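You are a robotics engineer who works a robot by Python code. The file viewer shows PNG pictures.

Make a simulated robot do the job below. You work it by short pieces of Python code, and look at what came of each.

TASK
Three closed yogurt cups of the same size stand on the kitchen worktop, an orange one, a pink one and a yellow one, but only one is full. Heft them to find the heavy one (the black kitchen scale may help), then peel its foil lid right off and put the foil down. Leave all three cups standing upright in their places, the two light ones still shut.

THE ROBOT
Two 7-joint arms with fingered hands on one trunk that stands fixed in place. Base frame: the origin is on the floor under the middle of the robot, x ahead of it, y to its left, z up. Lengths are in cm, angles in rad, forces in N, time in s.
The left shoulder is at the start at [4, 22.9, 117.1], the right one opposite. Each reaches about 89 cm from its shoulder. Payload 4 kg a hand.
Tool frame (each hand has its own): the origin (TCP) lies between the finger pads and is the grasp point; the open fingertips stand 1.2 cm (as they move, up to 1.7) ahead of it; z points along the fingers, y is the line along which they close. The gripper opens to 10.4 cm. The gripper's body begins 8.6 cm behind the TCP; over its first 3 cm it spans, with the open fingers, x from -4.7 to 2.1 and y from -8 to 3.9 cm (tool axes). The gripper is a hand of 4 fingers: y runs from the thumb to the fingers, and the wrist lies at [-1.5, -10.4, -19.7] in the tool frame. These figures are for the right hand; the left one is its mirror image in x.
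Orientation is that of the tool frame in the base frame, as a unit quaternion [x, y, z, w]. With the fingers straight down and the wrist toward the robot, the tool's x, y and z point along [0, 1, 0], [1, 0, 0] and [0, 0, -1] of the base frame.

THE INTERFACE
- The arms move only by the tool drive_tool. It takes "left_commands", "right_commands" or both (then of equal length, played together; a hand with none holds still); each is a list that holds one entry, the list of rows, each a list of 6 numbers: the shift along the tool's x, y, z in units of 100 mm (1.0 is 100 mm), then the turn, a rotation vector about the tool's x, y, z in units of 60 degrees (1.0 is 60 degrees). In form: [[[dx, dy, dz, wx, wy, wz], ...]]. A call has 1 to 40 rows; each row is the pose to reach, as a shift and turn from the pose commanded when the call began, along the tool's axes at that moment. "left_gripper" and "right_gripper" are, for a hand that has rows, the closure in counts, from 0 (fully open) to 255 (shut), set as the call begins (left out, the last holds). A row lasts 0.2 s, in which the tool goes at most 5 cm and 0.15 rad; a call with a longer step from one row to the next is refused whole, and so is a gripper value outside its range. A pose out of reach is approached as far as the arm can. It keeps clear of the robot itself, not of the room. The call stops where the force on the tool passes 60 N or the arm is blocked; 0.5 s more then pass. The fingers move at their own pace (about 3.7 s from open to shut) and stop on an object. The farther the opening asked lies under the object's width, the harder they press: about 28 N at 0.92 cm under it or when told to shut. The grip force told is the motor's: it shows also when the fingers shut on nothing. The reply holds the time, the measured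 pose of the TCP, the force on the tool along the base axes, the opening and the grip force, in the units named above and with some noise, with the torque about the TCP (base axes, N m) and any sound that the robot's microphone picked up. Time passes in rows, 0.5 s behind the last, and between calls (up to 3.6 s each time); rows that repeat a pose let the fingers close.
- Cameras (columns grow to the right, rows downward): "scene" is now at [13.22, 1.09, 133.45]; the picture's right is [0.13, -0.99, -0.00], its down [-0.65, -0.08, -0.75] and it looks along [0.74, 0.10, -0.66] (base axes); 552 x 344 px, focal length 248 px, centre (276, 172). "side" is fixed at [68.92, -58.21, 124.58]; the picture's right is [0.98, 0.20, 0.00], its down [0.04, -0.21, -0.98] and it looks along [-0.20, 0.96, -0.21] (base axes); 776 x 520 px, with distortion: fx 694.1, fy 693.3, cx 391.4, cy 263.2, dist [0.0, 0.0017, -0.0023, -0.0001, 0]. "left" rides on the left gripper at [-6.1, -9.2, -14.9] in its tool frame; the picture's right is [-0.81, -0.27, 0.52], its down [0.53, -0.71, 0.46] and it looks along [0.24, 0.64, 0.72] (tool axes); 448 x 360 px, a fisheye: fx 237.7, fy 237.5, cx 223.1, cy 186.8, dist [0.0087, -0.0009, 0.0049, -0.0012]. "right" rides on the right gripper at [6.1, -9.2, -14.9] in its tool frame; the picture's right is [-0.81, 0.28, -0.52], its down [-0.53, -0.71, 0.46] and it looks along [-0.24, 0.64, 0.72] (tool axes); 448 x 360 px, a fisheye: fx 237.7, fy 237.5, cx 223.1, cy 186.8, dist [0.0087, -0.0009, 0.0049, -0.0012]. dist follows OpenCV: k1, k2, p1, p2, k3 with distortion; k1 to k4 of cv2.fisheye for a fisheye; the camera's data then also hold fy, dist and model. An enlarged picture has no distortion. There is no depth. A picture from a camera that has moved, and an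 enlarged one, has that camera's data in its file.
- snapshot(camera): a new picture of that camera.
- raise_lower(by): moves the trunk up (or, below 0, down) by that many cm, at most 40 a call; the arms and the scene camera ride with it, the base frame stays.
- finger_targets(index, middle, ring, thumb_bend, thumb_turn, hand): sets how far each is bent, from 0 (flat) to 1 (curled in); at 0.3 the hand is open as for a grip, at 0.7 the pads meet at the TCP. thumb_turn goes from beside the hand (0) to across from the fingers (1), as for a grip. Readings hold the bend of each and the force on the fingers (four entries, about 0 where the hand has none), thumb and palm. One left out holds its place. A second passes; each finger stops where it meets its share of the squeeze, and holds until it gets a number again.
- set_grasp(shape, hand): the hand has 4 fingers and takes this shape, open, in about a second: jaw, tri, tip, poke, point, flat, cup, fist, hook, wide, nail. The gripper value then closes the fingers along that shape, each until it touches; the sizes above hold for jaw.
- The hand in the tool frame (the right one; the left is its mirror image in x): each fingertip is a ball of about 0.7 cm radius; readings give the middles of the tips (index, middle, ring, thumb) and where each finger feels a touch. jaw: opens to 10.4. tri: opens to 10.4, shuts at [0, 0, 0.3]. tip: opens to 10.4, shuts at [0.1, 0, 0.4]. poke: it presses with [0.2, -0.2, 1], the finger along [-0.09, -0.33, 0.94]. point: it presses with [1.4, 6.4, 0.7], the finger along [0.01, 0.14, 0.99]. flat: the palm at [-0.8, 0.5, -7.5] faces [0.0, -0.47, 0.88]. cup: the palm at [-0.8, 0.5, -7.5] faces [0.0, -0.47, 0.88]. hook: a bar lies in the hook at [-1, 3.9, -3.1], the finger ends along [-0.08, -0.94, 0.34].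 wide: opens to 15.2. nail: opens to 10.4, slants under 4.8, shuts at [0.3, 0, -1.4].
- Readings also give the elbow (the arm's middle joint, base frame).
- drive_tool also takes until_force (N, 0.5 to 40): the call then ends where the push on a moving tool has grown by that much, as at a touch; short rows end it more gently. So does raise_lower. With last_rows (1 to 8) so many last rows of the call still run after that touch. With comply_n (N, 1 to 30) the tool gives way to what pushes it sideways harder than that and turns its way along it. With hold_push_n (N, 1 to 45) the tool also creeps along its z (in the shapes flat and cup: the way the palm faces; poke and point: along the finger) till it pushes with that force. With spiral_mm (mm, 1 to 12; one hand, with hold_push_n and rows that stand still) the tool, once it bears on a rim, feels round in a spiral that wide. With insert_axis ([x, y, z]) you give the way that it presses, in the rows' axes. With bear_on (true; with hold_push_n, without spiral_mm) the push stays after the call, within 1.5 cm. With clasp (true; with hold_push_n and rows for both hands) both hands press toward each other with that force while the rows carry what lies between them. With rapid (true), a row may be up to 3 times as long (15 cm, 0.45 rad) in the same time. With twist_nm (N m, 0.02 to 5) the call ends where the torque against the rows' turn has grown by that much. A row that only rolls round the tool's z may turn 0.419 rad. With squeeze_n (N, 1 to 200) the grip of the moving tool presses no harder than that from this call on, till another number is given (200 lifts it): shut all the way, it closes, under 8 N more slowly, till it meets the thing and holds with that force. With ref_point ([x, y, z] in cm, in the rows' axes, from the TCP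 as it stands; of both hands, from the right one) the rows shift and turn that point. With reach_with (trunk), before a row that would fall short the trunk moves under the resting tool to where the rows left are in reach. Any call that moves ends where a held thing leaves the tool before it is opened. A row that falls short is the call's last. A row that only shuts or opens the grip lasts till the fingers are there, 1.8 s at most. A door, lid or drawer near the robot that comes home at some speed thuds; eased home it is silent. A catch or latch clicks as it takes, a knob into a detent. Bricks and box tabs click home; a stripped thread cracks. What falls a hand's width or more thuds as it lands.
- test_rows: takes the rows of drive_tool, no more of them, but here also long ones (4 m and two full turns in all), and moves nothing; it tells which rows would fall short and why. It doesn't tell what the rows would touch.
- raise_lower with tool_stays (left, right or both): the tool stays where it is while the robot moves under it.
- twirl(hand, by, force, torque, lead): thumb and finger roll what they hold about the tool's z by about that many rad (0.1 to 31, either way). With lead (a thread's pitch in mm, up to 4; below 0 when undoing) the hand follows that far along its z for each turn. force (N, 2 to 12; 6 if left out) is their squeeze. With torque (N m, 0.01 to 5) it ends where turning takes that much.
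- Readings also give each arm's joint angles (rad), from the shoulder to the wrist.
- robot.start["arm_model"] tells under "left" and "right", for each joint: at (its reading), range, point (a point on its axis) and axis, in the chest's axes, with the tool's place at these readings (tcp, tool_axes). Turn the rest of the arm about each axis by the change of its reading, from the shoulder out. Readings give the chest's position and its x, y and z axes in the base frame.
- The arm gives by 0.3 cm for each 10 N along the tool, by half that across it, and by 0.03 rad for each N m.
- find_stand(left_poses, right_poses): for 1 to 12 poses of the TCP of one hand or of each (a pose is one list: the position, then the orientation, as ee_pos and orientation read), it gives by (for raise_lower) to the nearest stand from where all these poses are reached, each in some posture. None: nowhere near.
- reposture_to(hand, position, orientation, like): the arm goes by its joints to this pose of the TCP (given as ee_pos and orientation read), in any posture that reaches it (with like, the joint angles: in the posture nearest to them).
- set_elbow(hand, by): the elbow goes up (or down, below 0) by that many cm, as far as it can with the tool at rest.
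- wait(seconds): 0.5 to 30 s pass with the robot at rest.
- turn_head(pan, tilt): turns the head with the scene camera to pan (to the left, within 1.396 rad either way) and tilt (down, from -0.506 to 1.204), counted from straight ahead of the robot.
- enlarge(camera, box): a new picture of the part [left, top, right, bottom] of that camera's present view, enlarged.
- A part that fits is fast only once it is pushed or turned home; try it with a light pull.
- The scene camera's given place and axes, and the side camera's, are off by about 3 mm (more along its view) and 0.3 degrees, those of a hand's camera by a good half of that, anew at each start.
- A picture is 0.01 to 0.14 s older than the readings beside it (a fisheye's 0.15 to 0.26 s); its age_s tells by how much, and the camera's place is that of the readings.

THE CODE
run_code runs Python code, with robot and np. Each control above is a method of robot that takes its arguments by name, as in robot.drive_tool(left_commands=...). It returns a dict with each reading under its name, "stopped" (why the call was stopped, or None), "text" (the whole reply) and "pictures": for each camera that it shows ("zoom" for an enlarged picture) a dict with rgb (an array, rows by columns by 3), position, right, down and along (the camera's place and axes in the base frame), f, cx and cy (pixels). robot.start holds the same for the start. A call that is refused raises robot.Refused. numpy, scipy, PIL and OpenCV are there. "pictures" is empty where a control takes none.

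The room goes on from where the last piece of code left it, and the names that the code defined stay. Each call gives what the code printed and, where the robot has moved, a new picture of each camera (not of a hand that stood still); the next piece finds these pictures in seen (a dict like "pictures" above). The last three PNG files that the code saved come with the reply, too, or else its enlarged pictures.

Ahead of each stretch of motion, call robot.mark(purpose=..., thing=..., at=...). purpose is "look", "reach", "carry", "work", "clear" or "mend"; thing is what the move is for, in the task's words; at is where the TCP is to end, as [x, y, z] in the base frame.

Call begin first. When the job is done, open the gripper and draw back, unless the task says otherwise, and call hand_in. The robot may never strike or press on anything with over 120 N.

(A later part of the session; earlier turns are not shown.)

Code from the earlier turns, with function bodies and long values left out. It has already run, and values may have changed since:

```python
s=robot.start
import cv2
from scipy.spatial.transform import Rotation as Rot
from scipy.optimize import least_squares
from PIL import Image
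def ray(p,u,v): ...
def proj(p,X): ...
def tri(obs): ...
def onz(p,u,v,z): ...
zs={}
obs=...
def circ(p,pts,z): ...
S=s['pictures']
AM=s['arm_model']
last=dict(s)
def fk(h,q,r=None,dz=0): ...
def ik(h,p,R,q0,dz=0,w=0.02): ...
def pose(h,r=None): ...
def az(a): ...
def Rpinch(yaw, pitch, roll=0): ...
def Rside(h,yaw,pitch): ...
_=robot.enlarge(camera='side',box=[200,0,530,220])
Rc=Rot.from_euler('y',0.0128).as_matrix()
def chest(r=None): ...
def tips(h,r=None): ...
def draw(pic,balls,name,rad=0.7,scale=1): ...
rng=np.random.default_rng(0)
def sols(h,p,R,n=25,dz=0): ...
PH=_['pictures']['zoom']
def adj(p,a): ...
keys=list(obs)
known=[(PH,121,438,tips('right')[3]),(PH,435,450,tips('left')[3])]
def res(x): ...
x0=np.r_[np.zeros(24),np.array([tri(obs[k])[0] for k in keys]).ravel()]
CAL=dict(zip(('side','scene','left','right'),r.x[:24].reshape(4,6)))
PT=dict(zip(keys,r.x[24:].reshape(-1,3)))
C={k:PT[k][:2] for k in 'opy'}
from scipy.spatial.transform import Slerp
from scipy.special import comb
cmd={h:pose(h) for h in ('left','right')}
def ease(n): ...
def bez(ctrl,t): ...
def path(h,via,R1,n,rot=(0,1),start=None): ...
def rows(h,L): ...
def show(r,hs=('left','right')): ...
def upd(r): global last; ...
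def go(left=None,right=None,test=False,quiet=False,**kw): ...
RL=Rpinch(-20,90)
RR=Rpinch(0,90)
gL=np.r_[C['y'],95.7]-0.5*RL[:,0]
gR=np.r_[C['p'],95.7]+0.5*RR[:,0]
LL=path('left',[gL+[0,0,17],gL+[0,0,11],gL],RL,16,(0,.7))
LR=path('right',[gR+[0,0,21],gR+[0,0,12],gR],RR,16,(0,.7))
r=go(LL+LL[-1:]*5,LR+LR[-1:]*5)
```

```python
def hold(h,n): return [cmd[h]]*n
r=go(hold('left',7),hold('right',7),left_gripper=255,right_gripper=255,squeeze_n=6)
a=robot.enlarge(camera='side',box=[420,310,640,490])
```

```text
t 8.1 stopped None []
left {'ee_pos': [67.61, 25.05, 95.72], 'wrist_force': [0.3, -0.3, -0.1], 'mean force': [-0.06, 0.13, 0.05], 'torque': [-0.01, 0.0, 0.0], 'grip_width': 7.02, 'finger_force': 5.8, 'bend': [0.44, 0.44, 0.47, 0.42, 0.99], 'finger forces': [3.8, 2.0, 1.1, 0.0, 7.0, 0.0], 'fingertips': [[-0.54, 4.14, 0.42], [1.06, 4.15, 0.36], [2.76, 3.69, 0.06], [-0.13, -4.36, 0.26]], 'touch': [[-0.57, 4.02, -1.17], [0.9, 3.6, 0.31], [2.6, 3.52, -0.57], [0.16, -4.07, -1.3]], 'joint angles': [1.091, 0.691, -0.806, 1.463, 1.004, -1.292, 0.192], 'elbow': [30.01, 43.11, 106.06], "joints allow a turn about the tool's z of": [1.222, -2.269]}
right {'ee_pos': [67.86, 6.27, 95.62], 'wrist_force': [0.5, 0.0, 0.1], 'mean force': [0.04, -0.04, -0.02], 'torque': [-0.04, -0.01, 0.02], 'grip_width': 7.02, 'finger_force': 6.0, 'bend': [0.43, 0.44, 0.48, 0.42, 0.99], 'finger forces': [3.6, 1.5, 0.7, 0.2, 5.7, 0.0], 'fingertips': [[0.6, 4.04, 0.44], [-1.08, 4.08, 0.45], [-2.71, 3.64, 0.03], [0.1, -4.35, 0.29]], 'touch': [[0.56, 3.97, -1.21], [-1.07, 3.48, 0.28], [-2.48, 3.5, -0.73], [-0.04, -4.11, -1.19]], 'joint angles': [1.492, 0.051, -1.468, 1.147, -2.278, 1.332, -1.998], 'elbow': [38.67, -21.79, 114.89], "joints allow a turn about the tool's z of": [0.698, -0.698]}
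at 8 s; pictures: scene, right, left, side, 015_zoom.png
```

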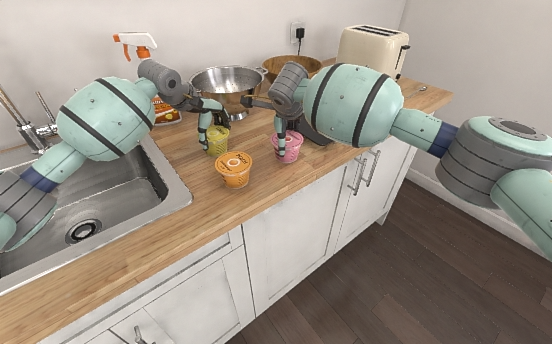

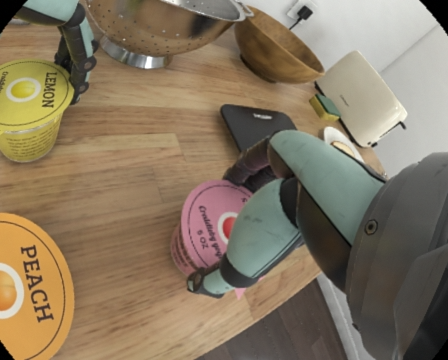

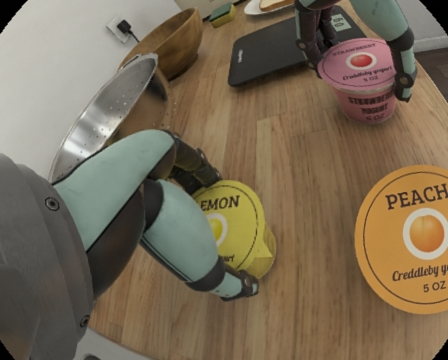

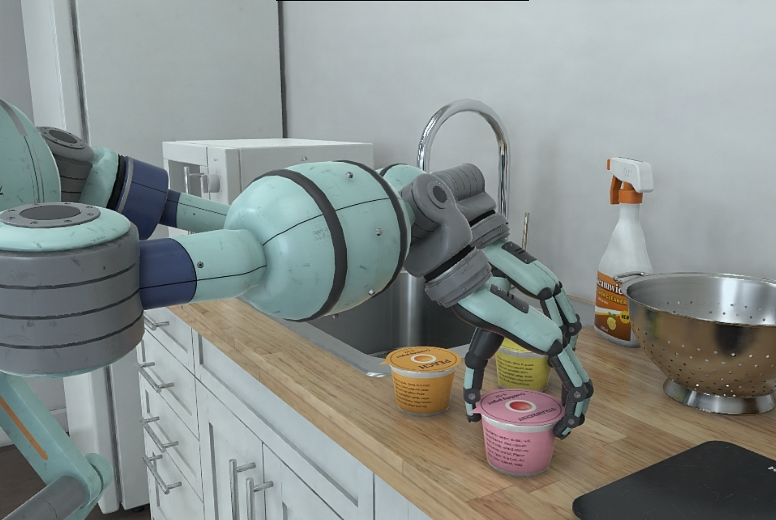

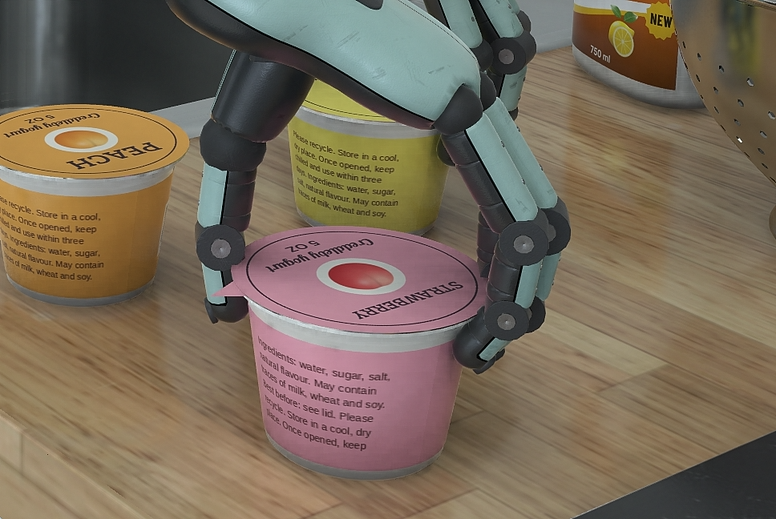

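```python
robot.mark(purpose='work',thing='heft the yellow and the pink yogurt cup',at=[float(v) for v in gL+[0,0,4]])
r=go(path('left',[gL+[0,0,4]],None,6),path('right',[gR+[0,0,4]],None,6),quiet=True)
r=upd(robot.wait(seconds=2.5));show(r)
```

```text
t 12.2 stopped None []
left {'ee_pos': [67.65, 24.92, 99.68], 'wrist_force': [-0.1, -0.4, -0.9], 'mean force': [0.07, 0.02, -0.2], 'torque': [0.02, 0.0, 0.02], 'grip_width': 7.01, 'finger_force': 6.2, 'bend': [0.43, 0.44, 0.47, 0.43, 0.99], 'finger forces': [3.7, 1.9, 1.1, 0.0, 6.5, 0.0], 'fingertips': [[-0.54, 4.14, 0.42], [1.06, 4.15, 0.36], [2.76, 3.69, 0.06], [0.0, -4.41, 0.29]], 'touch': [[-0.45, 4.07, -1.2], [0.99, 3.68, 0.37], [2.62, 3.53, -0.55], [0.03, -4.1, -1.28]], 'joint angles': [1.155, 0.686, -0.789, 1.468, 1.028, -1.368, 0.195], 'elbow': [30.72, 42.85, 107.62]}
right {'ee_pos': [67.9, 6.17, 99.64], 'wrist_force': [-0.1, -0.1, -2.4], 'mean force': [-0.05, 0.13, -1.39], 'torque': [0.0, 0.04, 0.0], 'grip_width': 6.83, 'finger_force': 5.8, 'bend': [0.44, 0.44, 0.48, 0.44, 0.99], 'finger forces': [3.5, 1.4, 1.2, 0.0, 5.6, 0.0], 'fingertips': [[0.6, 4.04, 0.44], [-1.08, 4.08, 0.45], [-2.82, 3.7, 0.1], [-0.04, -4.44, 0.31]], 'touch': [[0.48, 4.02, -1.16], [-1.1, 3.47, 0.33], [-2.49, 3.53, -0.88], [-0.05, -4.11, -1.22]], 'joint angles': [1.553, 0.051, -1.44, 1.145, -2.227, 1.377, -2.028], 'elbow': [38.7, -21.77, 117.09]}
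at 12 s; pictures: scene, right, left, side
```

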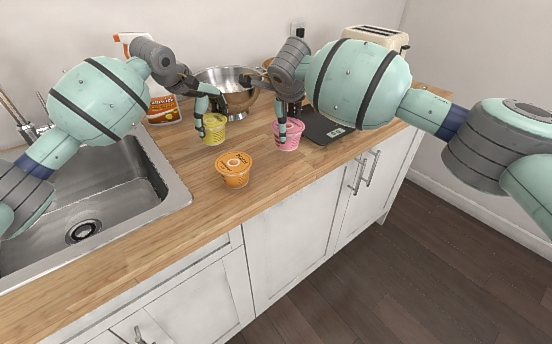

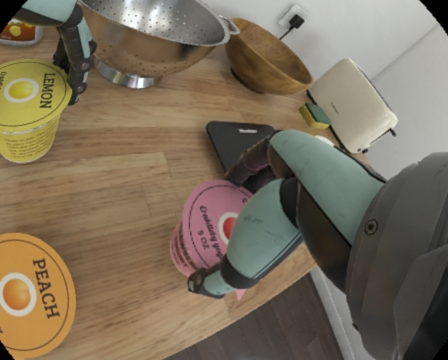

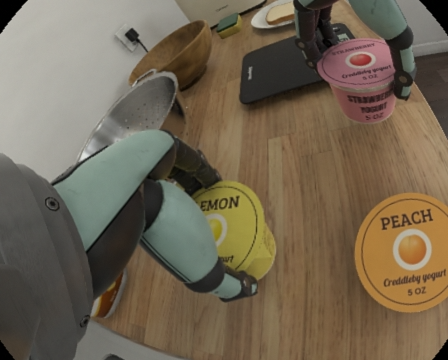

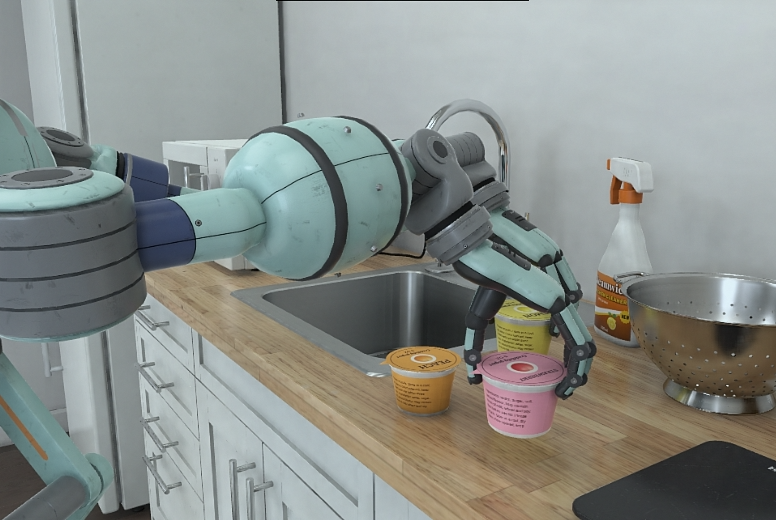

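```python
def ik_fix(h,p,R,q0,q3,dz=0):
    def f(x):
        q=np.r_[x[:2],q3,x[2:]];pp,RR,_=fk(h,q,dz=dz)
        return np.r_[(pp-p)/10,Rot.from_matrix(R.T@RR).as_rotvec()*2]
    r=least_squares(f,np.r_[q0[:2],q0[3:]]);return np.r_[r.x[:2],q3,r.x[2:]],np.linalg.norm(r.fun)
for yw in (24,35,45):
  for pt in (30,40,50):
    p=np.r_[C['p'],96.9]-5.1*az(yw);q=np.array([1.0,0.4,-1.1,1.8,-2.9,0.8,-2.3])
    print('yaw',yw,'pitch',pt)
    for q3 in (-0.6,-0.9,-1.2,-1.5,-1.8,-2.1):
        qq,e=ik_fix('right',p,Rpinch(yw,pt),q,q3);print('   ',qq,round(e,3),fk('right',qq)[2][3])
```

```text
yaw 24 pitch 30
    [ 0.38  0.11 -0.6   1.82 -3.51  0.44 -2.54] 0.0 [ 20.35 -24.84  85.78]
    [ 0.59  0.32 -0.9   1.82 -3.77  0.6  -1.97] 0.0 [ 25.32 -31.53  89.92]
    [ 0.82  0.44 -1.2   1.82 -3.84  0.77 -1.64] 0.0 [ 29.62 -35.15  95.32]
    [ 1.06  0.49 -1.5   1.82 -3.84  0.92 -1.4 ] 0.0 [ 33.18 -36.52 101.17]
    [ 1.3   0.47 -1.8   1.82 -3.79  1.07 -1.18] 0.0 [ 36.11 -36.03 107.32]
    [ 1.53  0.39 -2.1   1.82 -3.71  1.21 -0.95] 0.0 [ 38.36 -33.55 113.83]
yaw 24 pitch 40
    [ 0.45  0.1  -0.6   1.86 -3.28  0.7  -2.71] 0.0 [ 22.45 -24.63  86.85]
    [ 0.66  0.32 -0.9   1.86 -3.42  0.76 -2.23] 0.0 [ 27.29 -31.58  91.49]
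    [ 0.9   0.45 -1.2   1.86 -3.49  0.85 -1.87] 0.0 [ 31.26 -35.3   97.39]
    [ 1.14  0.5  -1.5   1.86 -3.51  0.93 -1.58] 0.0 [ 34.38 -36.7  103.65]
    [ 1.39  0.48 -1.8   1.86 -3.5   1.02 -1.31] 0.0 [ 36.8  -36.21 110.18]
    [ 1.63  0.39 -2.1   1.86 -3.46  1.1  -1.03] 0.0 [ 38.48 -33.66 117.05]
yaw 24 pitch 50
    [ 0.54  0.08 -0.6   1.86 -3.14  0.94 -2.78] 0.0 [ 25.06 -24.09  88.44]
    [ 0.75  0.31 -0.9   1.86 -3.16  0.94 -2.37] 0.0 [ 29.58 -31.15  93.48]
    [ 0.99  0.44 -1.2   1.86 -3.18  0.95 -2.03] 0.0 [ 33.07 -34.93  99.75]
    [ 1.24  0.49 -1.5   1.86 -3.19  0.96 -1.73] 0.0 [ 35.64 -36.35 106.34]
    [ 1.49  0.47 -1.8   1.86 -3.19  0.97 -1.44] 0.0 [ 37.45 -35.85 113.15]
    [ 1.73  0.38 -2.1   1.86 -3.19  0.99 -1.13] 0.0 [ 38.45 -33.27 120.22]
yaw 35 pitch 30
    [ 0.46  0.23 -0.6   1.77 -2.95  0.3  -2.89] 0.0 [ 22.39 -29.25  87.44]
    [ 0.64  0.43 -0.9   1.77 -3.6   0.35 -1.98] 0.0 [ 26.22 -35.01  92.  ]
    [ 0.86  0.54 -1.2   1.77 -3.88  0.48 -1.49] 0.0 [ 29.6  -38.1   97.26]
    [ 1.09  0.58 -1.5   1.77 -3.96  0.64 -1.2 ] 0.0 [ 32.51 -39.27 102.67]
    [ 1.32  0.56 -1.8   1.77 -3.97  0.79 -0.98] 0.0 [ 35.03 -38.85 108.24]
    [ 1.54  0.49 -2.1   1.77 -3.93  0.95 -0.78] 0.0 [ 37.18 -36.74 114.06]
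yaw 35 pitch 40
    [ 0.52  0.23 -0.6   1.81 -2.85  0.57 -2.93] 0.0 [ 24.31 -29.2   88.6 ]
    [ 0.72  0.43 -0.9   1.81 -3.12  0.52 -2.37] 0.0 [ 27.93 -35.15  93.59]
    [ 0.94  0.54 -1.2   1.81 -3.36  0.55 -1.9 ] 0.0 [ 30.97 -38.31  99.23]
    [ 1.17  0.59 -1.5   1.81 -3.53  0.62 -1.52] 0.0 [ 33.48 -39.49 104.98]
    [ 1.4   0.57 -1.8   1.81 -3.63  0.71 -1.2 ] 0.0 [ 35.56 -39.08 110.85]
    [ 1.63  0.49 -2.1   1.81 -3.67  0.82 -0.91] 0.0 [ 37.23 -36.92 116.98]
yaw 35 pitch 50
    [ 0.6   0.21 -0.6   1.82 -2.78  0.82 -2.95] 0.0 [ 26.66 -28.54  90.15]
    [ 0.8   0.41 -0.9   1.82 -2.86  0.73 -2.55] 0.0 [ 29.96 -34.62  95.42]
    [ 1.02  0.53 -1.2   1.82 -2.98  0.67 -2.17] 0.0 [ 32.59 -37.85 101.35]
    [ 1.26  0.57 -1.5   1.82 -3.11  0.65 -1.81] 0.0 [ 34.64 -39.07 107.38]
    [ 1.49  0.56 -1.8   1.82 -3.24  0.66 -1.46] 0.0 [ 36.22 -38.64 113.5 ]
    [ 1.72  0.48 -2.1   1.82 -3.36  0.69 -1.09] 0.0 [ 37.32 -36.43 119.85]
yaw 45 pitch 30
    [ 0.53  0.31 -0.6   1.68 -2.04  0.26 -3.65] 0.0 [ 24.28 -31.79  89.28]
    [ 0.7   0.48 -0.9   1.68 -3.1   0.09 -2.37] 0.0 [ 27.22 -36.79  93.84]
    [ 0.91  0.58 -1.2   1.68 -4.2   0.22 -1.08] 0.0 [ 29.92 -39.49  98.83]
    [ 1.12  0.62 -1.5   1.68 -4.31  0.4  -0.8 ] 0.0 [ 32.32 -40.52 103.87]
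    [ 1.34  0.61 -1.8   1.68 -4.29  0.58 -0.64] 0.0 [ 34.5  -40.16 108.98]
    [ 1.54  0.54 -2.1   1.68 -4.24  0.76 -0.49] 0.0 [ 36.46 -38.3  114.26]
yaw 45 pitch 40
    [ 0.59  0.31 -0.6   1.72 -2.33  0.5  -3.32] 0.0 [ 25.95 -31.86  90.5 ]
    [ 0.77  0.49 -0.9   1.72 -2.6   0.33 -2.81] 0.0 [ 28.66 -37.01  95.42]
    [ 0.98  0.59 -1.2   1.72 -3.14  0.26 -2.06] 0.0 [ 31.04 -39.77 100.72]
    [ 1.2   0.63 -1.5   1.72 -3.64  0.32 -1.38] 0.0 [ 33.1  -40.81 106.03]
    [ 1.42  0.62 -1.8   1.72 -3.9   0.43 -0.94] 0.0 [ 34.89 -40.44 111.4 ]
    [ 1.63  0.55 -2.1   1.72 -3.99  0.58 -0.64] 0.0 [ 36.46 -38.55 116.94]
yaw 45 pitch 50
    [ 0.67  0.29 -0.6   1.73 -2.4   0.74 -3.22] 0.0 [ 28.02 -31.18  91.99]
    [ 0.85  0.47 -0.9   1.73 -2.46  0.56 -2.89] 0.0 [ 30.45 -36.46  97.12]
    [ 1.06  0.58 -1.2   1.73 -2.63  0.43 -2.5 ] 0.0 [ 32.48 -39.29 102.65]
    [ 1.28  0.62 -1.5   1.73 -2.92  0.36 -2.  ] 0.0 [ 34.15 -40.36 108.2 ]
    [ 1.5   0.6  -1.8   1.73 -3.31  0.35 -1.43] 0.0 [ 35.52 -39.98 113.8 ]
    [ 1.72  0.53 -2.1   1.73 -3.64  0.43 -0.9 ] 0.0 [ 36.61 -38.04 119.55]
at 12 s; pictures: none, as the robot has not moved
```

```python
robot.mark(purpose='carry',thing='yellow and pink yogurt cups back to their places',at=[float(v) for v in gL])
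r=go(path('left',[gL+[0,0,.6],gL-[0,0,.03]],None,8),path('right',[gR+[0,0,.6],gR-[0,0,.03]],None,8))
assert not r['stopped']
robot.mark(purpose='clear',thing='yellow and pink yogurt cups',at=[float(v) for v in gL])
r=go(hold('left',3),hold('right',3),left_gripper=0,right_gripper=0)
```

```text
t 14.1 stopped None []
left {'ee_pos': [67.57, 24.99, 95.79], 'wrist_force': [0.0, -0.2, 0.4], 'torque': [0.0, 0.0, 0.01], 'grip_width': 7.01, 'finger_force': 6.1, 'bend': [0.43, 0.44, 0.47, 0.43, 0.99], 'finger forces': [3.8, 1.9, 1.0, 0.1, 6.5, 0.1], 'fingertips': [[-0.54, 4.14, 0.42], [1.06, 4.15, 0.36], [2.76, 3.69, 0.06], [0.0, -4.41, 0.29]], 'touch': [[-0.5, 3.99, -1.16], [1.05, 3.56, 0.28], [2.53, 3.49, -0.68], [0.05, -4.03, -1.22]], 'joint angles': [1.084, 0.689, -0.796, 1.468, 0.998, -1.297, 0.19], 'elbow': [29.81, 43.01, 106.11], "joints allow a turn about the tool's z of": [1.222, -2.269]}
right {'ee_pos': [67.91, 6.24, 95.64], 'wrist_force': [0.1, 0.2, 0.1], 'torque': [0.03, -0.01, -0.01], 'grip_width': 6.83, 'finger_force': 6.4, 'bend': [0.44, 0.44, 0.48, 0.44, 0.99], 'finger forces': [3.5, 1.4, 1.0, 0.0, 5.6, 0.0], 'fingertips': [[0.6, 4.04, 0.44], [-1.08, 4.08, 0.45], [-2.82, 3.7, 0.1], [-0.04, -4.44, 0.31]], 'touch': [[0.57, 4.05, -1.13], [-1.11, 3.52, 0.29], [-2.49, 3.55, -0.79], [-0.01, -4.08, -1.2]], 'joint angles': [1.499, 0.054, -1.478, 1.148, -2.265, 1.326, -1.995], 'elbow': [38.66, -21.78, 114.91], "joints allow a turn about the tool's z of": [0.698, -0.698]}
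t 16.0 stopped None []
left {'ee_pos': [67.56, 24.98, 95.8], 'wrist_force': [-0.5, 0.6, -0.4], 'mean force': [0.0, -0.2, 0.07], 'torque': [-0.01, 0.01, 0.0], 'grip_width': 9.69, 'finger_force': 0.2, 'bend': [0.3, 0.3, 0.3, 0.33, 0.97], 'finger forces': [0.0, 0.1, 0.0, 0.1, 0.0, 0.0], 'fingertips': [[-0.55, 5.93, 0.25], [1.11, 5.93, 0.36], [2.76, 5.85, -0.02], [-0.03, -6.05, 0.1]], 'joint angles': [1.084, 0.689, -0.796, 1.468, 0.998, -1.297, 0.19], 'elbow': [29.81, 43.01, 106.11], "joints allow a turn about the tool's z of": [1.222, -2.269]}
right {'ee_pos': [67.94, 6.25, 95.64], 'wrist_force': [-0.2, -0.2, -0.4], 'mean force': [-0.09, 0.12, -0.2], 'torque': [0.0, -0.02, -0.02], 'grip_width': 10.37, 'finger_force': 0.0, 'bend': [0.3, 0.3, 0.3, 0.33, 0.97], 'finger forces': [0.0, 0.1, 0.0, 0.0, 0.0, 0.0], 'fingertips': [[0.61, 5.76, 0.27], [-1.12, 5.89, 0.43], [-2.76, 5.9, -0.01], [-0.01, -5.91, 0.18]], 'joint angles': [1.501, 0.052, -1.478, 1.145, -2.265, 1.326, -1.997], 'elbow': [38.66, -21.78, 114.91], "joints allow a turn about the tool's z of": [0.698, -0.698]}
at 16 s; pictures: scene, right, left, side
```

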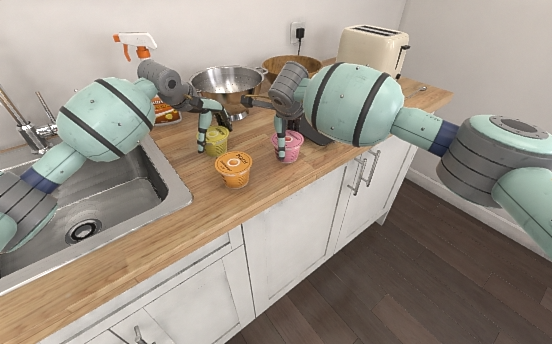

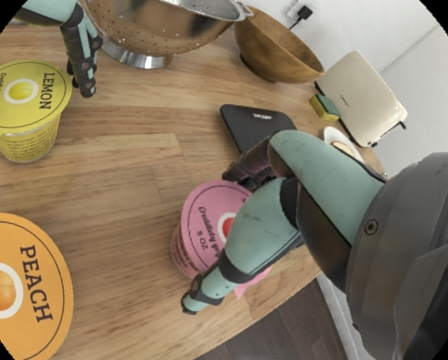

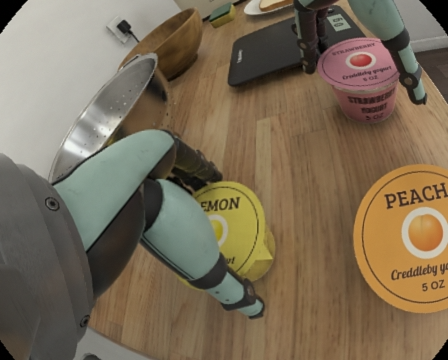

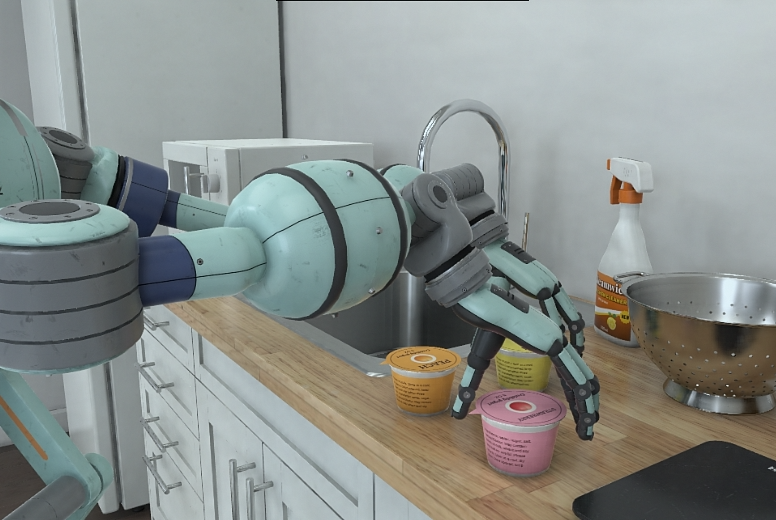

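```python
RL2=Rpinch(-45,90);gO=np.r_[C['o'],95.7]-0.5*RL2[:,0]
LL=path('left',[gL+[0,0,5],gL+[0,0,8],gO+[0,0,8],gO+[0,0,5],gO],RL2,14,(.15,.85))
for p,R in LL: print(p-gL,p-gO)
qR=np.array(last['right_joint angles'])
pre=np.r_[C['p'],100]-12*az(24)
qe,_1,_2=ik('right',pre,Rpinch(24,27),np.array([0.6,0.35,-0.95,1.9,-0.6,-0.6,1.1]));print(qe)
for pA,RA in ((np.array([58,-6,108.]),Rpinch(24,70)),(np.array([60,-8,108.]),Rpinch(40,55))):
    qa,e1,e2=ik('right',pA,RA,qR);print('qa',qa,e1,e2)
    for t in np.linspace(0,1,9):
        p,R,pts=fk('right',qa+(qe-qa)*t);print('  ',p,'cam',p+R@[6.1,-9.2,-14.9],'wrist',pts[5])
# would the present posture reach a low pinch?
for yw,pt in ((24,27),(45,40)):
    L=path('right',[gR+[0,0,5],gR+[0,0,10],pre+[0,0,9],pre],Rpinch(yw,pt),20,(.25,1))
    L+=path('right',[np.r_[C['p'],96.9]-5.1*az(24)],None,6,start=L[-1])
    go(right=L,test=True)
```

```text
[-0.   -0.    0.33] [11.55  8.42  0.33]
[-0.02 -0.01  1.3 ] [11.53  8.41  1.3 ]
[-0.16 -0.12  2.64] [11.39  8.31  2.64]
[-0.65 -0.48  4.09] [10.9   7.95  4.09]
[-1.76 -1.28  5.37] [9.8  7.14 5.37]
[-3.54 -2.58  6.25] [8.01 5.84 6.25]
[-5.78 -4.21  6.56] [5.78 4.21 6.56]
[-8.01 -5.84  6.25] [3.54 2.58 6.25]
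[-9.8  -7.14  5.38] [1.76 1.28 5.38]
[-10.9   -7.95   4.1 ] [0.65 0.48 4.1 ]
[-11.39  -8.31   2.66] [0.16 0.12 2.66]
[-11.53  -8.41   1.32] [0.02 0.01 1.32]
[-11.55  -8.42   0.36] [0.   0.   0.36]
[-11.55  -8.42   0.  ] [0. 0. 0.]
[ 0.48  0.43 -0.88  2.09 -0.64 -0.69  1.13]
qa [ 1.54  0.72 -1.34  2.06 -2.31  1.17 -2.13] 0.0018671154469452928 9.360115903179014e-05
   [ 58.  -6. 108.] cam [ 42.97  -6.01 118.86] wrist [ 43.49 -14.11 122.96]
   [ 52.02   2.65 106.36] cam [ 42.46  -4.1  120.74] wrist [ 43.48 -13.08 119.77]
   [ 46.95   8.44 108.82] cam [ 44.38  -4.69 121.66] wrist [ 43.21 -12.18 116.65]
   [ 44.89  10.85 113.17] cam [ 47.69  -6.42 119.33] wrist [ 42.71 -11.41 113.6 ]
   [ 46.26  10.37 116.57] cam [ 49.99  -7.53 113.46] wrist [ 41.98 -10.77 110.64]
   [ 49.85   8.13 116.95] cam [ 49.34  -6.9  106.11] wrist [ 41.05 -10.26 107.76]
   [ 53.76   5.36 113.74] cam [ 45.77  -4.68 100.35] wrist [ 39.94  -9.89 104.98]
   [ 56.38   2.86 107.67] cam [41.32 -2.08 98.03] wrist [ 38.64  -9.65 102.27]
   [ 56.92   0.9  100.  ] cam [38.5  -0.63 98.57] wrist [37.15 -9.55 99.65]
qa [ 1.45  0.92 -1.37  2.03 -2.34  0.59 -2.37] 0.0021380507899661652 0.00014643258863401924
   [ 60.  -8. 108.] cam [ 43.76 -13.66 114.93] wrist [ 45.75 -21.92 118.17]
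   [ 54.39  -0.45 108.35] cam [ 42.88 -11.36 117.96] wrist [ 45.39 -19.69 115.35]
   [ 50.4    3.98 111.6 ] cam [ 44.83 -11.79 119.6 ] wrist [ 44.74 -17.63 112.64]
   [ 49.34   5.26 115.39] cam [ 48.34 -13.13 117.53] wrist [ 43.84 -15.76 110.08]
   [ 51.01   4.32 117.33] cam [ 50.88 -13.33 111.65] wrist [ 42.74 -14.08 107.68]
   [ 53.99   2.54 116.13] cam [ 50.39 -11.26 104.28] wrist [ 41.48 -12.62 105.45]
   [ 56.54   1.13 111.98] cam [46.77 -7.34 98.69] wrist [ 40.11 -11.37 103.38]
   [ 57.58   0.62 106.16] cam [41.94 -3.18 96.94] wrist [ 38.66 -10.35 101.46]
   [ 56.92   0.9  100.  ] cam [38.5  -0.63 98.57] wrist [37.15 -9.55 99.65]
right hand would fall short: row 13, 14, 15, 16, 17, 18, 19, 20, 21, 22, 23, 24, 25, 26 (row 13: joint 5 at its end (1 is at the shoulder); short by 0.4 cm and 0.035 rad; another posture of the arm reaches the last pose; with reach_with the robot looks for a place from which the rows are in reach)
right fingertips at the last pose, as now bent (base frame): [[65.6, 5.4, 102.0], [66.4, 3.9, 102.0], [66.8, 2.2, 102.2], [60.9, 2.7, 91.6]]
every row is in reach
right fingertips at the last pose, as now bent (base frame): [[65.6, 6.9, 101.2], [66.9, 5.8, 101.2], [67.9, 4.4, 101.5], [60.6, 1.1, 92.3]]
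at 18 s; pictures: scene, side
```

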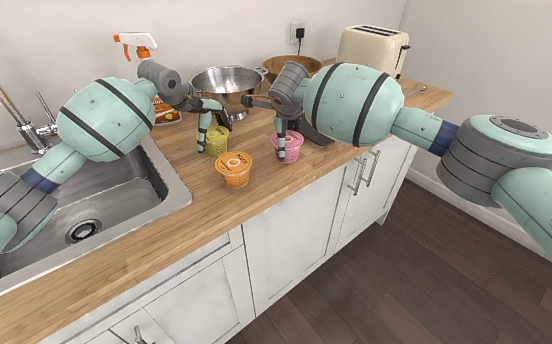

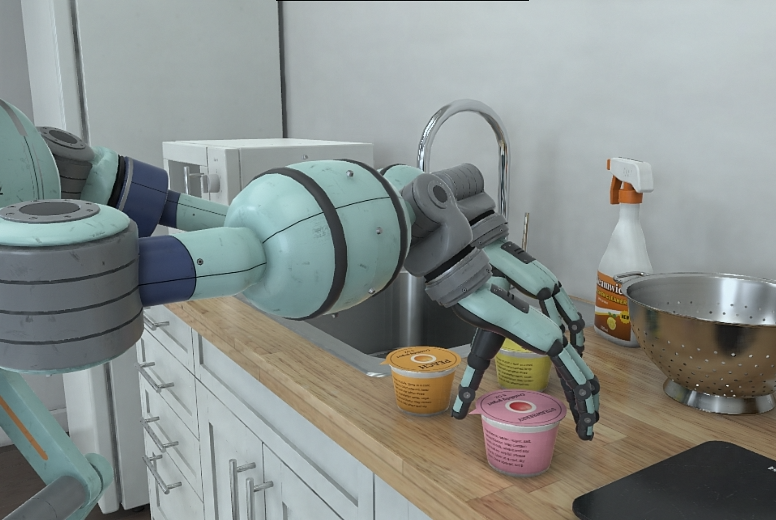

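```python
tp=np.r_[C['p'],96.9]-5.1*az(24)
for yw,pt,ro in ((45,35,0),(45,30,0),(45,25,0),(40,35,0),(50,30,0),(50,25,0),(55,30,0),(55,22,0),(50,35,8),(50,30,8),(50,30,-8)):
    Rp=Rpinch(yw,pt,ro);pr=tp-6*az(yw)+[0,0,3]
    L=path('right',[gR+[0,0,5],gR+[0,0,10],pr+[0,0,9],pr],Rp,18,(.15,1))
    L+=path('right',[tp],None,5,start=L[-1])
    L+=path('right',[tp+[0,0,2],tp+13*az(24)+[0,0,8]],Rpinch(35,80),15,start=L[-1])
    r=robot.test_rows(right_commands=rows('right',L))
    print(yw,pt,ro,'side tilt',round(np.degrees(np.arcsin(Rp[:,1]@az(114)))),r['text'].split('\n')[0][:200])
```

```text
45 35 0 side tilt 12 right hand would fall short: row 38 (row 38: joint 7 at its end (1 is at the shoulder); short by 0.3 cm and 0.017 rad; another posture of the arm reaches the last pose; with reach_with the robot looks
45 30 0 side tilt 10 every row is in reach
45 25 0 side tilt 9 every row is in reach
40 35 0 side tilt 9 every row is in reach
50 30 0 side tilt 13 right hand would fall short: row 38 (row 38: joint 7 at its end (1 is at the shoulder); short by 0.3 cm and 0.017 rad; another posture of the arm reaches the last pose; with reach_with the robot looks
50 25 0 side tilt 11 every row is in reach
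55 30 0 side tilt 15 right hand would fall short: row 38 (row 38: joint 7 at its end (1 is at the shoulder); short by 0.3 cm and 0.017 rad; another posture of the arm reaches the last pose; with reach_with the robot looks
55 22 0 side tilt 11 right hand would fall short: row 38 (row 38: joint 7 at its end (1 is at the shoulder); short by 0.3 cm and 0.017 rad; another posture of the arm reaches the last pose; with reach_with the robot looks
50 35 8 side tilt 7 right hand would fall short: row 38 (row 38: joint 7 at its end (1 is at the shoulder); short by 0.3 cm and 0.017 rad; another posture of the arm reaches the last pose; with reach_with the robot looks
50 30 8 side tilt 5 every row is in reach
50 30 -8 side tilt 20 right hand would fall short: row 38 (row 38: joint 7 at its end (1 is at the shoulder); short by 0.3 cm and 0.017 rad; another posture of the arm reaches the last pose; with reach_with the robot looks
at 22 s; pictures: scene, side
```

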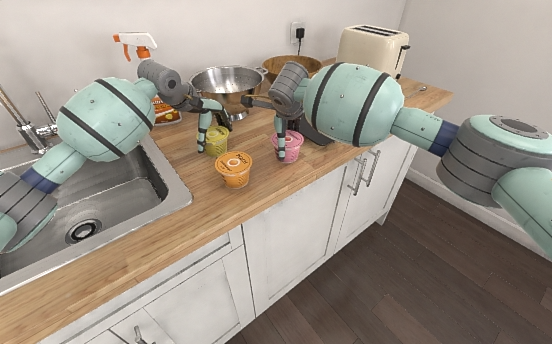

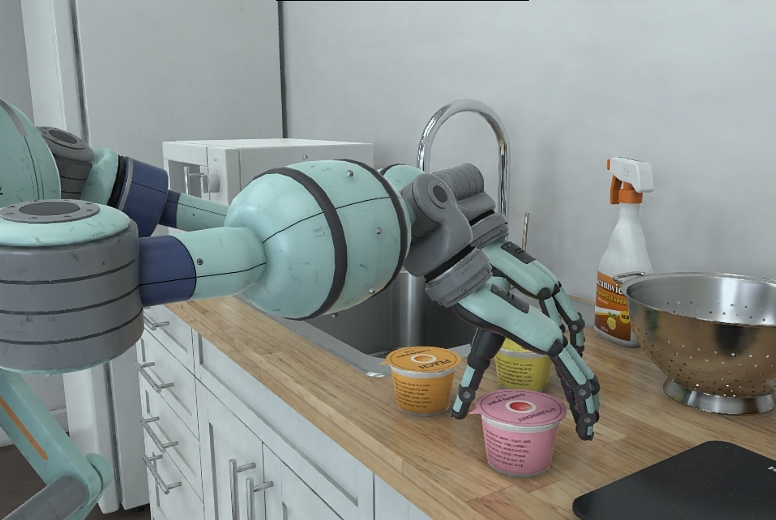

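```python
mid=np.array([56.5,-4.,104.])
LL=path('left',[gL+[0,0,5],gL+[0,0,7.5],gO+[0,0,7.5],gO+[0,0,5],gO],RL2,17,(.15,.85))
LR=path('right',[gR+[0,0,5],gR+[0,0,10],mid+[2,2,4],mid],Rpinch(46,48,5),17,(.18,1))
r=go(LL,LR,test=True)
assert r['text'].startswith('every')
robot.mark(purpose='reach',thing='orange yogurt cup',at=[float(v) for v in gO])
r=go(LL,LR)
```

```text
every row is in reach
left fingertips at the last pose, as now bent (base frame): [[59.8, 12.0, 95.4], [61.0, 13.2, 95.3], [62.2, 14.5, 95.7], [51.8, 20.9, 95.5]]
right fingertips at the last pose, as now bent (base frame): [[59.5, -0.7, 107.7], [60.8, -1.8, 107.6], [61.7, -3.3, 107.8], [53.1, -6.7, 99.9]]
t 28.0 stopped None []
left {'ee_pos': [56.15, 16.66, 95.71], 'wrist_force': [0.2, -0.6, 0.0], 'torque': [-0.02, 0.01, 0.02], 'grip_width': 9.69, 'finger_force': 0.2, 'bend': [0.3, 0.3, 0.3, 0.33, 0.97], 'finger forces': [0.0, 0.0, 0.0, 0.1, 0.0, 0.0], 'fingertips': [[-0.55, 5.93, 0.25], [1.11, 5.93, 0.36], [2.76, 5.85, -0.02], [-0.03, -6.05, 0.1]], 'joint angles': [0.96, 0.761, -0.77, 1.871, 1.175, -1.353, 0.059], 'elbow': [26.96, 44.97, 103.77], "joints allow a turn about the tool's z of": [2.793, -2.967]}
right {'ee_pos': [56.46, -4.1, 104.14], 'wrist_force': [0.2, 0.0, -0.9], 'torque': [-0.05, -0.01, -0.02], 'grip_width': 10.37, 'finger_force': 0.2, 'bend': [0.3, 0.3, 0.3, 0.33, 0.97], 'finger forces': [0.0, 0.1, 0.0, 0.1, 0.0, 0.0], 'fingertips': [[0.61, 5.76, 0.27], [-1.12, 5.89, 0.43], [-2.76, 5.9, -0.01], [-0.01, -5.91, 0.18]], 'joint angles': [1.164, 0.881, -1.243, 2.138, -2.738, 0.553, -2.131], 'elbow': [26.66, -47.36, 108.03], "joints allow a turn about the tool's z of": [0.349, -1.745]}
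at 28 s; pictures: scene, right, left, side
```

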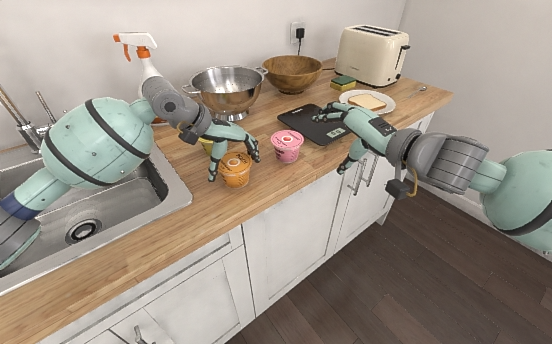

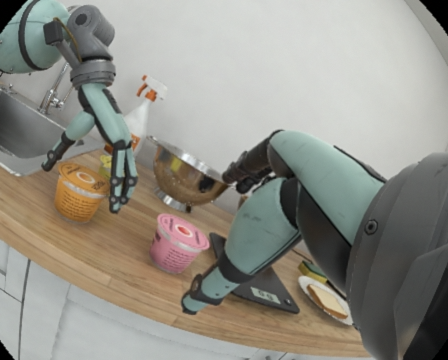

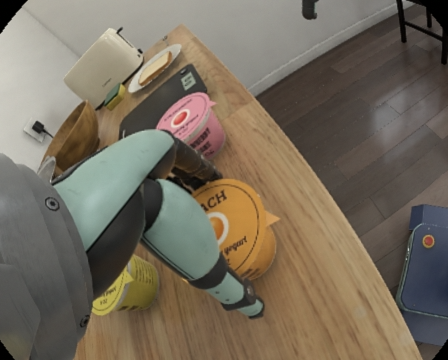

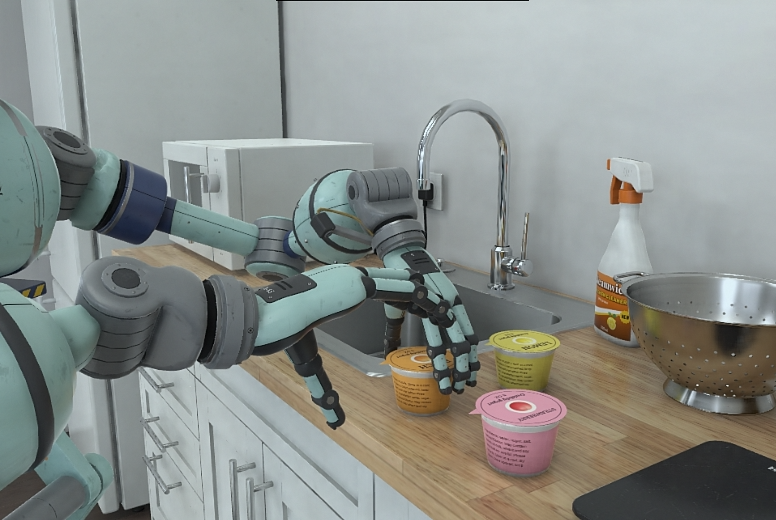

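```python
r=go(hold('left',5),left_gripper=255,squeeze_n=6)
assert 6.5<r['left_grip_width']<7.6 and r['left_finger_force']>4
robot.mark(purpose='work',thing='heft the orange yogurt cup',at=[float(v) for v in gO+[0,0,4]])
r=go(path('left',[gO+[0,0,4]],None,6),quiet=True)
r=upd(robot.wait(seconds=2.0));show(r,['left'])
```

```text
t 32.7 stopped None []
left {'ee_pos': [56.16, 16.65, 95.7], 'wrist_force': [0.3, -1.7, -0.2], 'mean force': [0.14, 0.0, 0.1], 'torque': [-0.02, 0.01, -0.03], 'grip_width': 6.72, 'finger_force': 5.8, 'bend': [0.44, 0.44, 0.46, 0.44, 0.99], 'finger forces': [3.3, 2.3, 0.6, 0.1, 6.0, 0.0], 'fingertips': [[-0.64, 4.12, 0.39], [1.09, 4.16, 0.41], [2.81, 3.87, -0.03], [-0.08, -4.19, 0.24]], 'touch': [[-0.59, 4.01, -1.16], [1.05, 3.61, 0.29], [2.74, 3.65, -0.84], [0.07, -3.96, -1.31]], 'joint angles': [0.96, 0.761, -0.77, 1.871, 1.175, -1.353, 0.059], 'elbow': [26.96, 44.97, 103.77], "joints allow a turn about the tool's z of": [2.793, -2.967]}
t 36.3 stopped None []
left {'ee_pos': [56.03, 16.63, 99.63], 'wrist_force': [-0.5, 0.5, 0.4], 'mean force': [0.1, -0.04, -0.49], 'torque': [-0.04, 0.0, 0.01], 'grip_width': 7.21, 'finger_force': 6.2, 'bend': [0.42, 0.44, 0.46, 0.42, 0.99], 'finger forces': [3.3, 2.5, 1.5, 0.0, 6.8, 0.0], 'fingertips': [[-0.54, 4.31, 0.42], [1.09, 4.16, 0.41], [2.7, 3.8, 0.0], [-0.02, -4.29, 0.3]], 'touch': [[-0.5, 4.01, -1.24], [1.05, 3.61, 0.31], [2.51, 3.67, -0.63], [0.13, -4.07, -1.26]], 'joint angles': [1.035, 0.75, -0.747, 1.873, 1.22, -1.428, 0.084], 'elbow': [28.2, 44.98, 105.49]}
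at 36 s; pictures: scene, left, side
```

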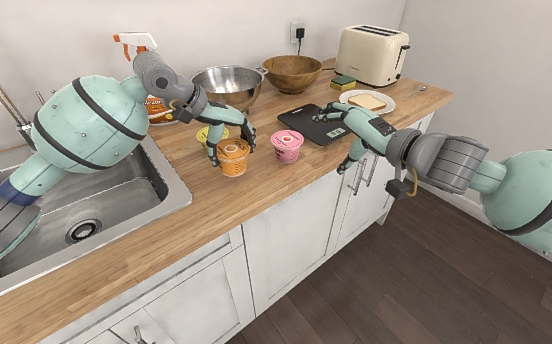

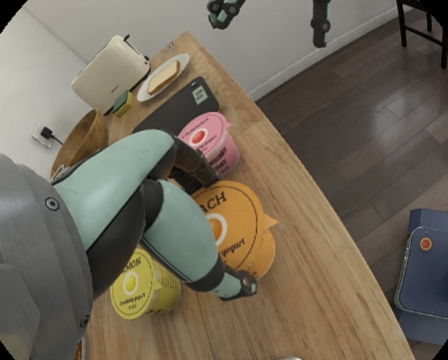

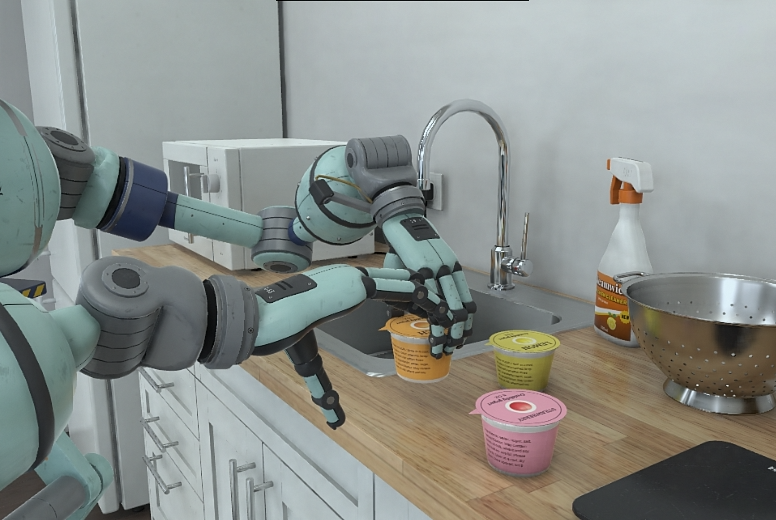

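```python
robot.mark(purpose='carry',thing='orange yogurt cup back to its place',at=[float(v) for v in gO])
r=go(path('left',[gO+[0,0,.6],gO-[0,0,.05]],None,8))
assert not r['stopped']
robot.mark(purpose='clear',thing='orange yogurt cup',at=[float(v) for v in gO])
r=go(hold('left',3),left_gripper=0)
def zoom(cam,box): return adj(robot.enlarge(camera=cam,box=[int(b) for b in box])['pictures']['zoom'],CAL[cam])
Za=zoom('side',[455,375,595,480]);Zb=zoom('scene',[245,120,335,175]);Zc=zoom('right',[140,203,220,283])
for yw,pt in ((-105,40),(-105,45),(-105,50),(-100,45)):
    RH=Rside('left',yw,pt);gH=np.r_[C['p'],94.9]+0.2*az(yw)
    L=path('left',[gO+[0,0,6],gH-10*RH[:,2]+[0,0,3],gH],RH,20,(.15,.8))
    q=np.array(last['left_joint angles'])
    for p,R in L: q,e1,e2=ik('left',p,R,q)
    pts=fk('left',q)[2];b=pts[5]+(pts[4]-pts[5])/np.linalg.norm(pts[4]-pts[5])*10.5
    print(yw,pt,q,'elbow',pts[3],'wrist',pts[5],'bulge',b,'cam',gH+RH@[-6.1,-9.2,-14.9])
```

```text
t 38.2 stopped None []
left {'ee_pos': [55.95, 16.66, 95.77], 'wrist_force': [-0.7, -0.4, 2.3], 'torque': [-0.06, -0.08, 0.01], 'grip_width': 7.11, 'finger_force': 6.2, 'bend': [0.43, 0.44, 0.46, 0.42, 0.99], 'finger forces': [3.3, 1.9, 0.9, 0.1, 6.5, 0.0], 'fingertips': [[-0.58, 4.18, 0.4], [1.09, 4.16, 0.41], [2.79, 3.92, -0.05], [0.11, -4.32, 0.34]], 'touch': [[-0.57, 4.06, -1.14], [0.97, 3.6, 0.3], [2.68, 3.65, -0.63], [0.15, -3.97, -1.29]], 'joint angles': [0.956, 0.759, -0.766, 1.873, 1.171, -1.353, 0.059], 'elbow': [27.1, 44.99, 103.8], "joints allow a turn about the tool's z of": [2.793, -2.967]}
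t 40.5 stopped None []
left {'ee_pos': [56.02, 16.64, 95.63], 'wrist_force': [0.4, -0.1, -0.5], 'mean force': [0.09, -0.01, 0.09], 'torque': [0.04, 0.01, 0.0], 'grip_width': 9.81, 'finger_force': 0.1, 'bend': [0.3, 0.3, 0.3, 0.34, 0.97], 'finger forces': [0.1, 0.0, 0.1, 0.0, 0.1, 0.0], 'fingertips': [[-0.54, 5.75, 0.3], [1.08, 5.87, 0.43], [2.75, 5.91, 0.05], [-0.07, -5.9, 0.19]], 'joint angles': [0.955, 0.759, -0.766, 1.871, 1.171, -1.353, 0.059], 'elbow': [27.1, 44.99, 103.8], "joints allow a turn about the tool's z of": [2.793, -2.967]}
-105 40 [ 0.92  0.38 -0.6   1.23  1.37 -1.06  0.37] elbow [32.81 33.97 99.01] wrist [ 61.9   23.82 106.43] bulge [ 52.69  27.72 103.24] cam [ 60.89  15.2  109.15]
-105 45 [ 0.95  0.38 -0.63  1.26  1.3  -1.08  0.41] elbow [33.16 34.09 99.64] wrist [ 61.63  22.79 107.78] bulge [ 52.67  27.08 104.38] cam [ 60.56  13.98 109.75]
-105 50 [ 0.97  0.39 -0.67  1.29  1.22 -1.1   0.45] elbow [ 33.54  34.11 100.26] wrist [ 61.32  21.65 109.04] bulge [ 52.63  26.32 105.46] cam [ 60.22  12.7  110.24]
-100 45 [ 0.92  0.4  -0.64  1.34  1.2  -1.04  0.55] elbow [32.43 34.66 98.88] wrist [ 60.17  22.18 107.78] bulge [ 51.49  26.84 104.15] cam [ 59.87  13.31 109.75]
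at 41 s; pictures: scene, left, side, 047_zoom.png, 048_zoom.png, 049_zoom.png
```

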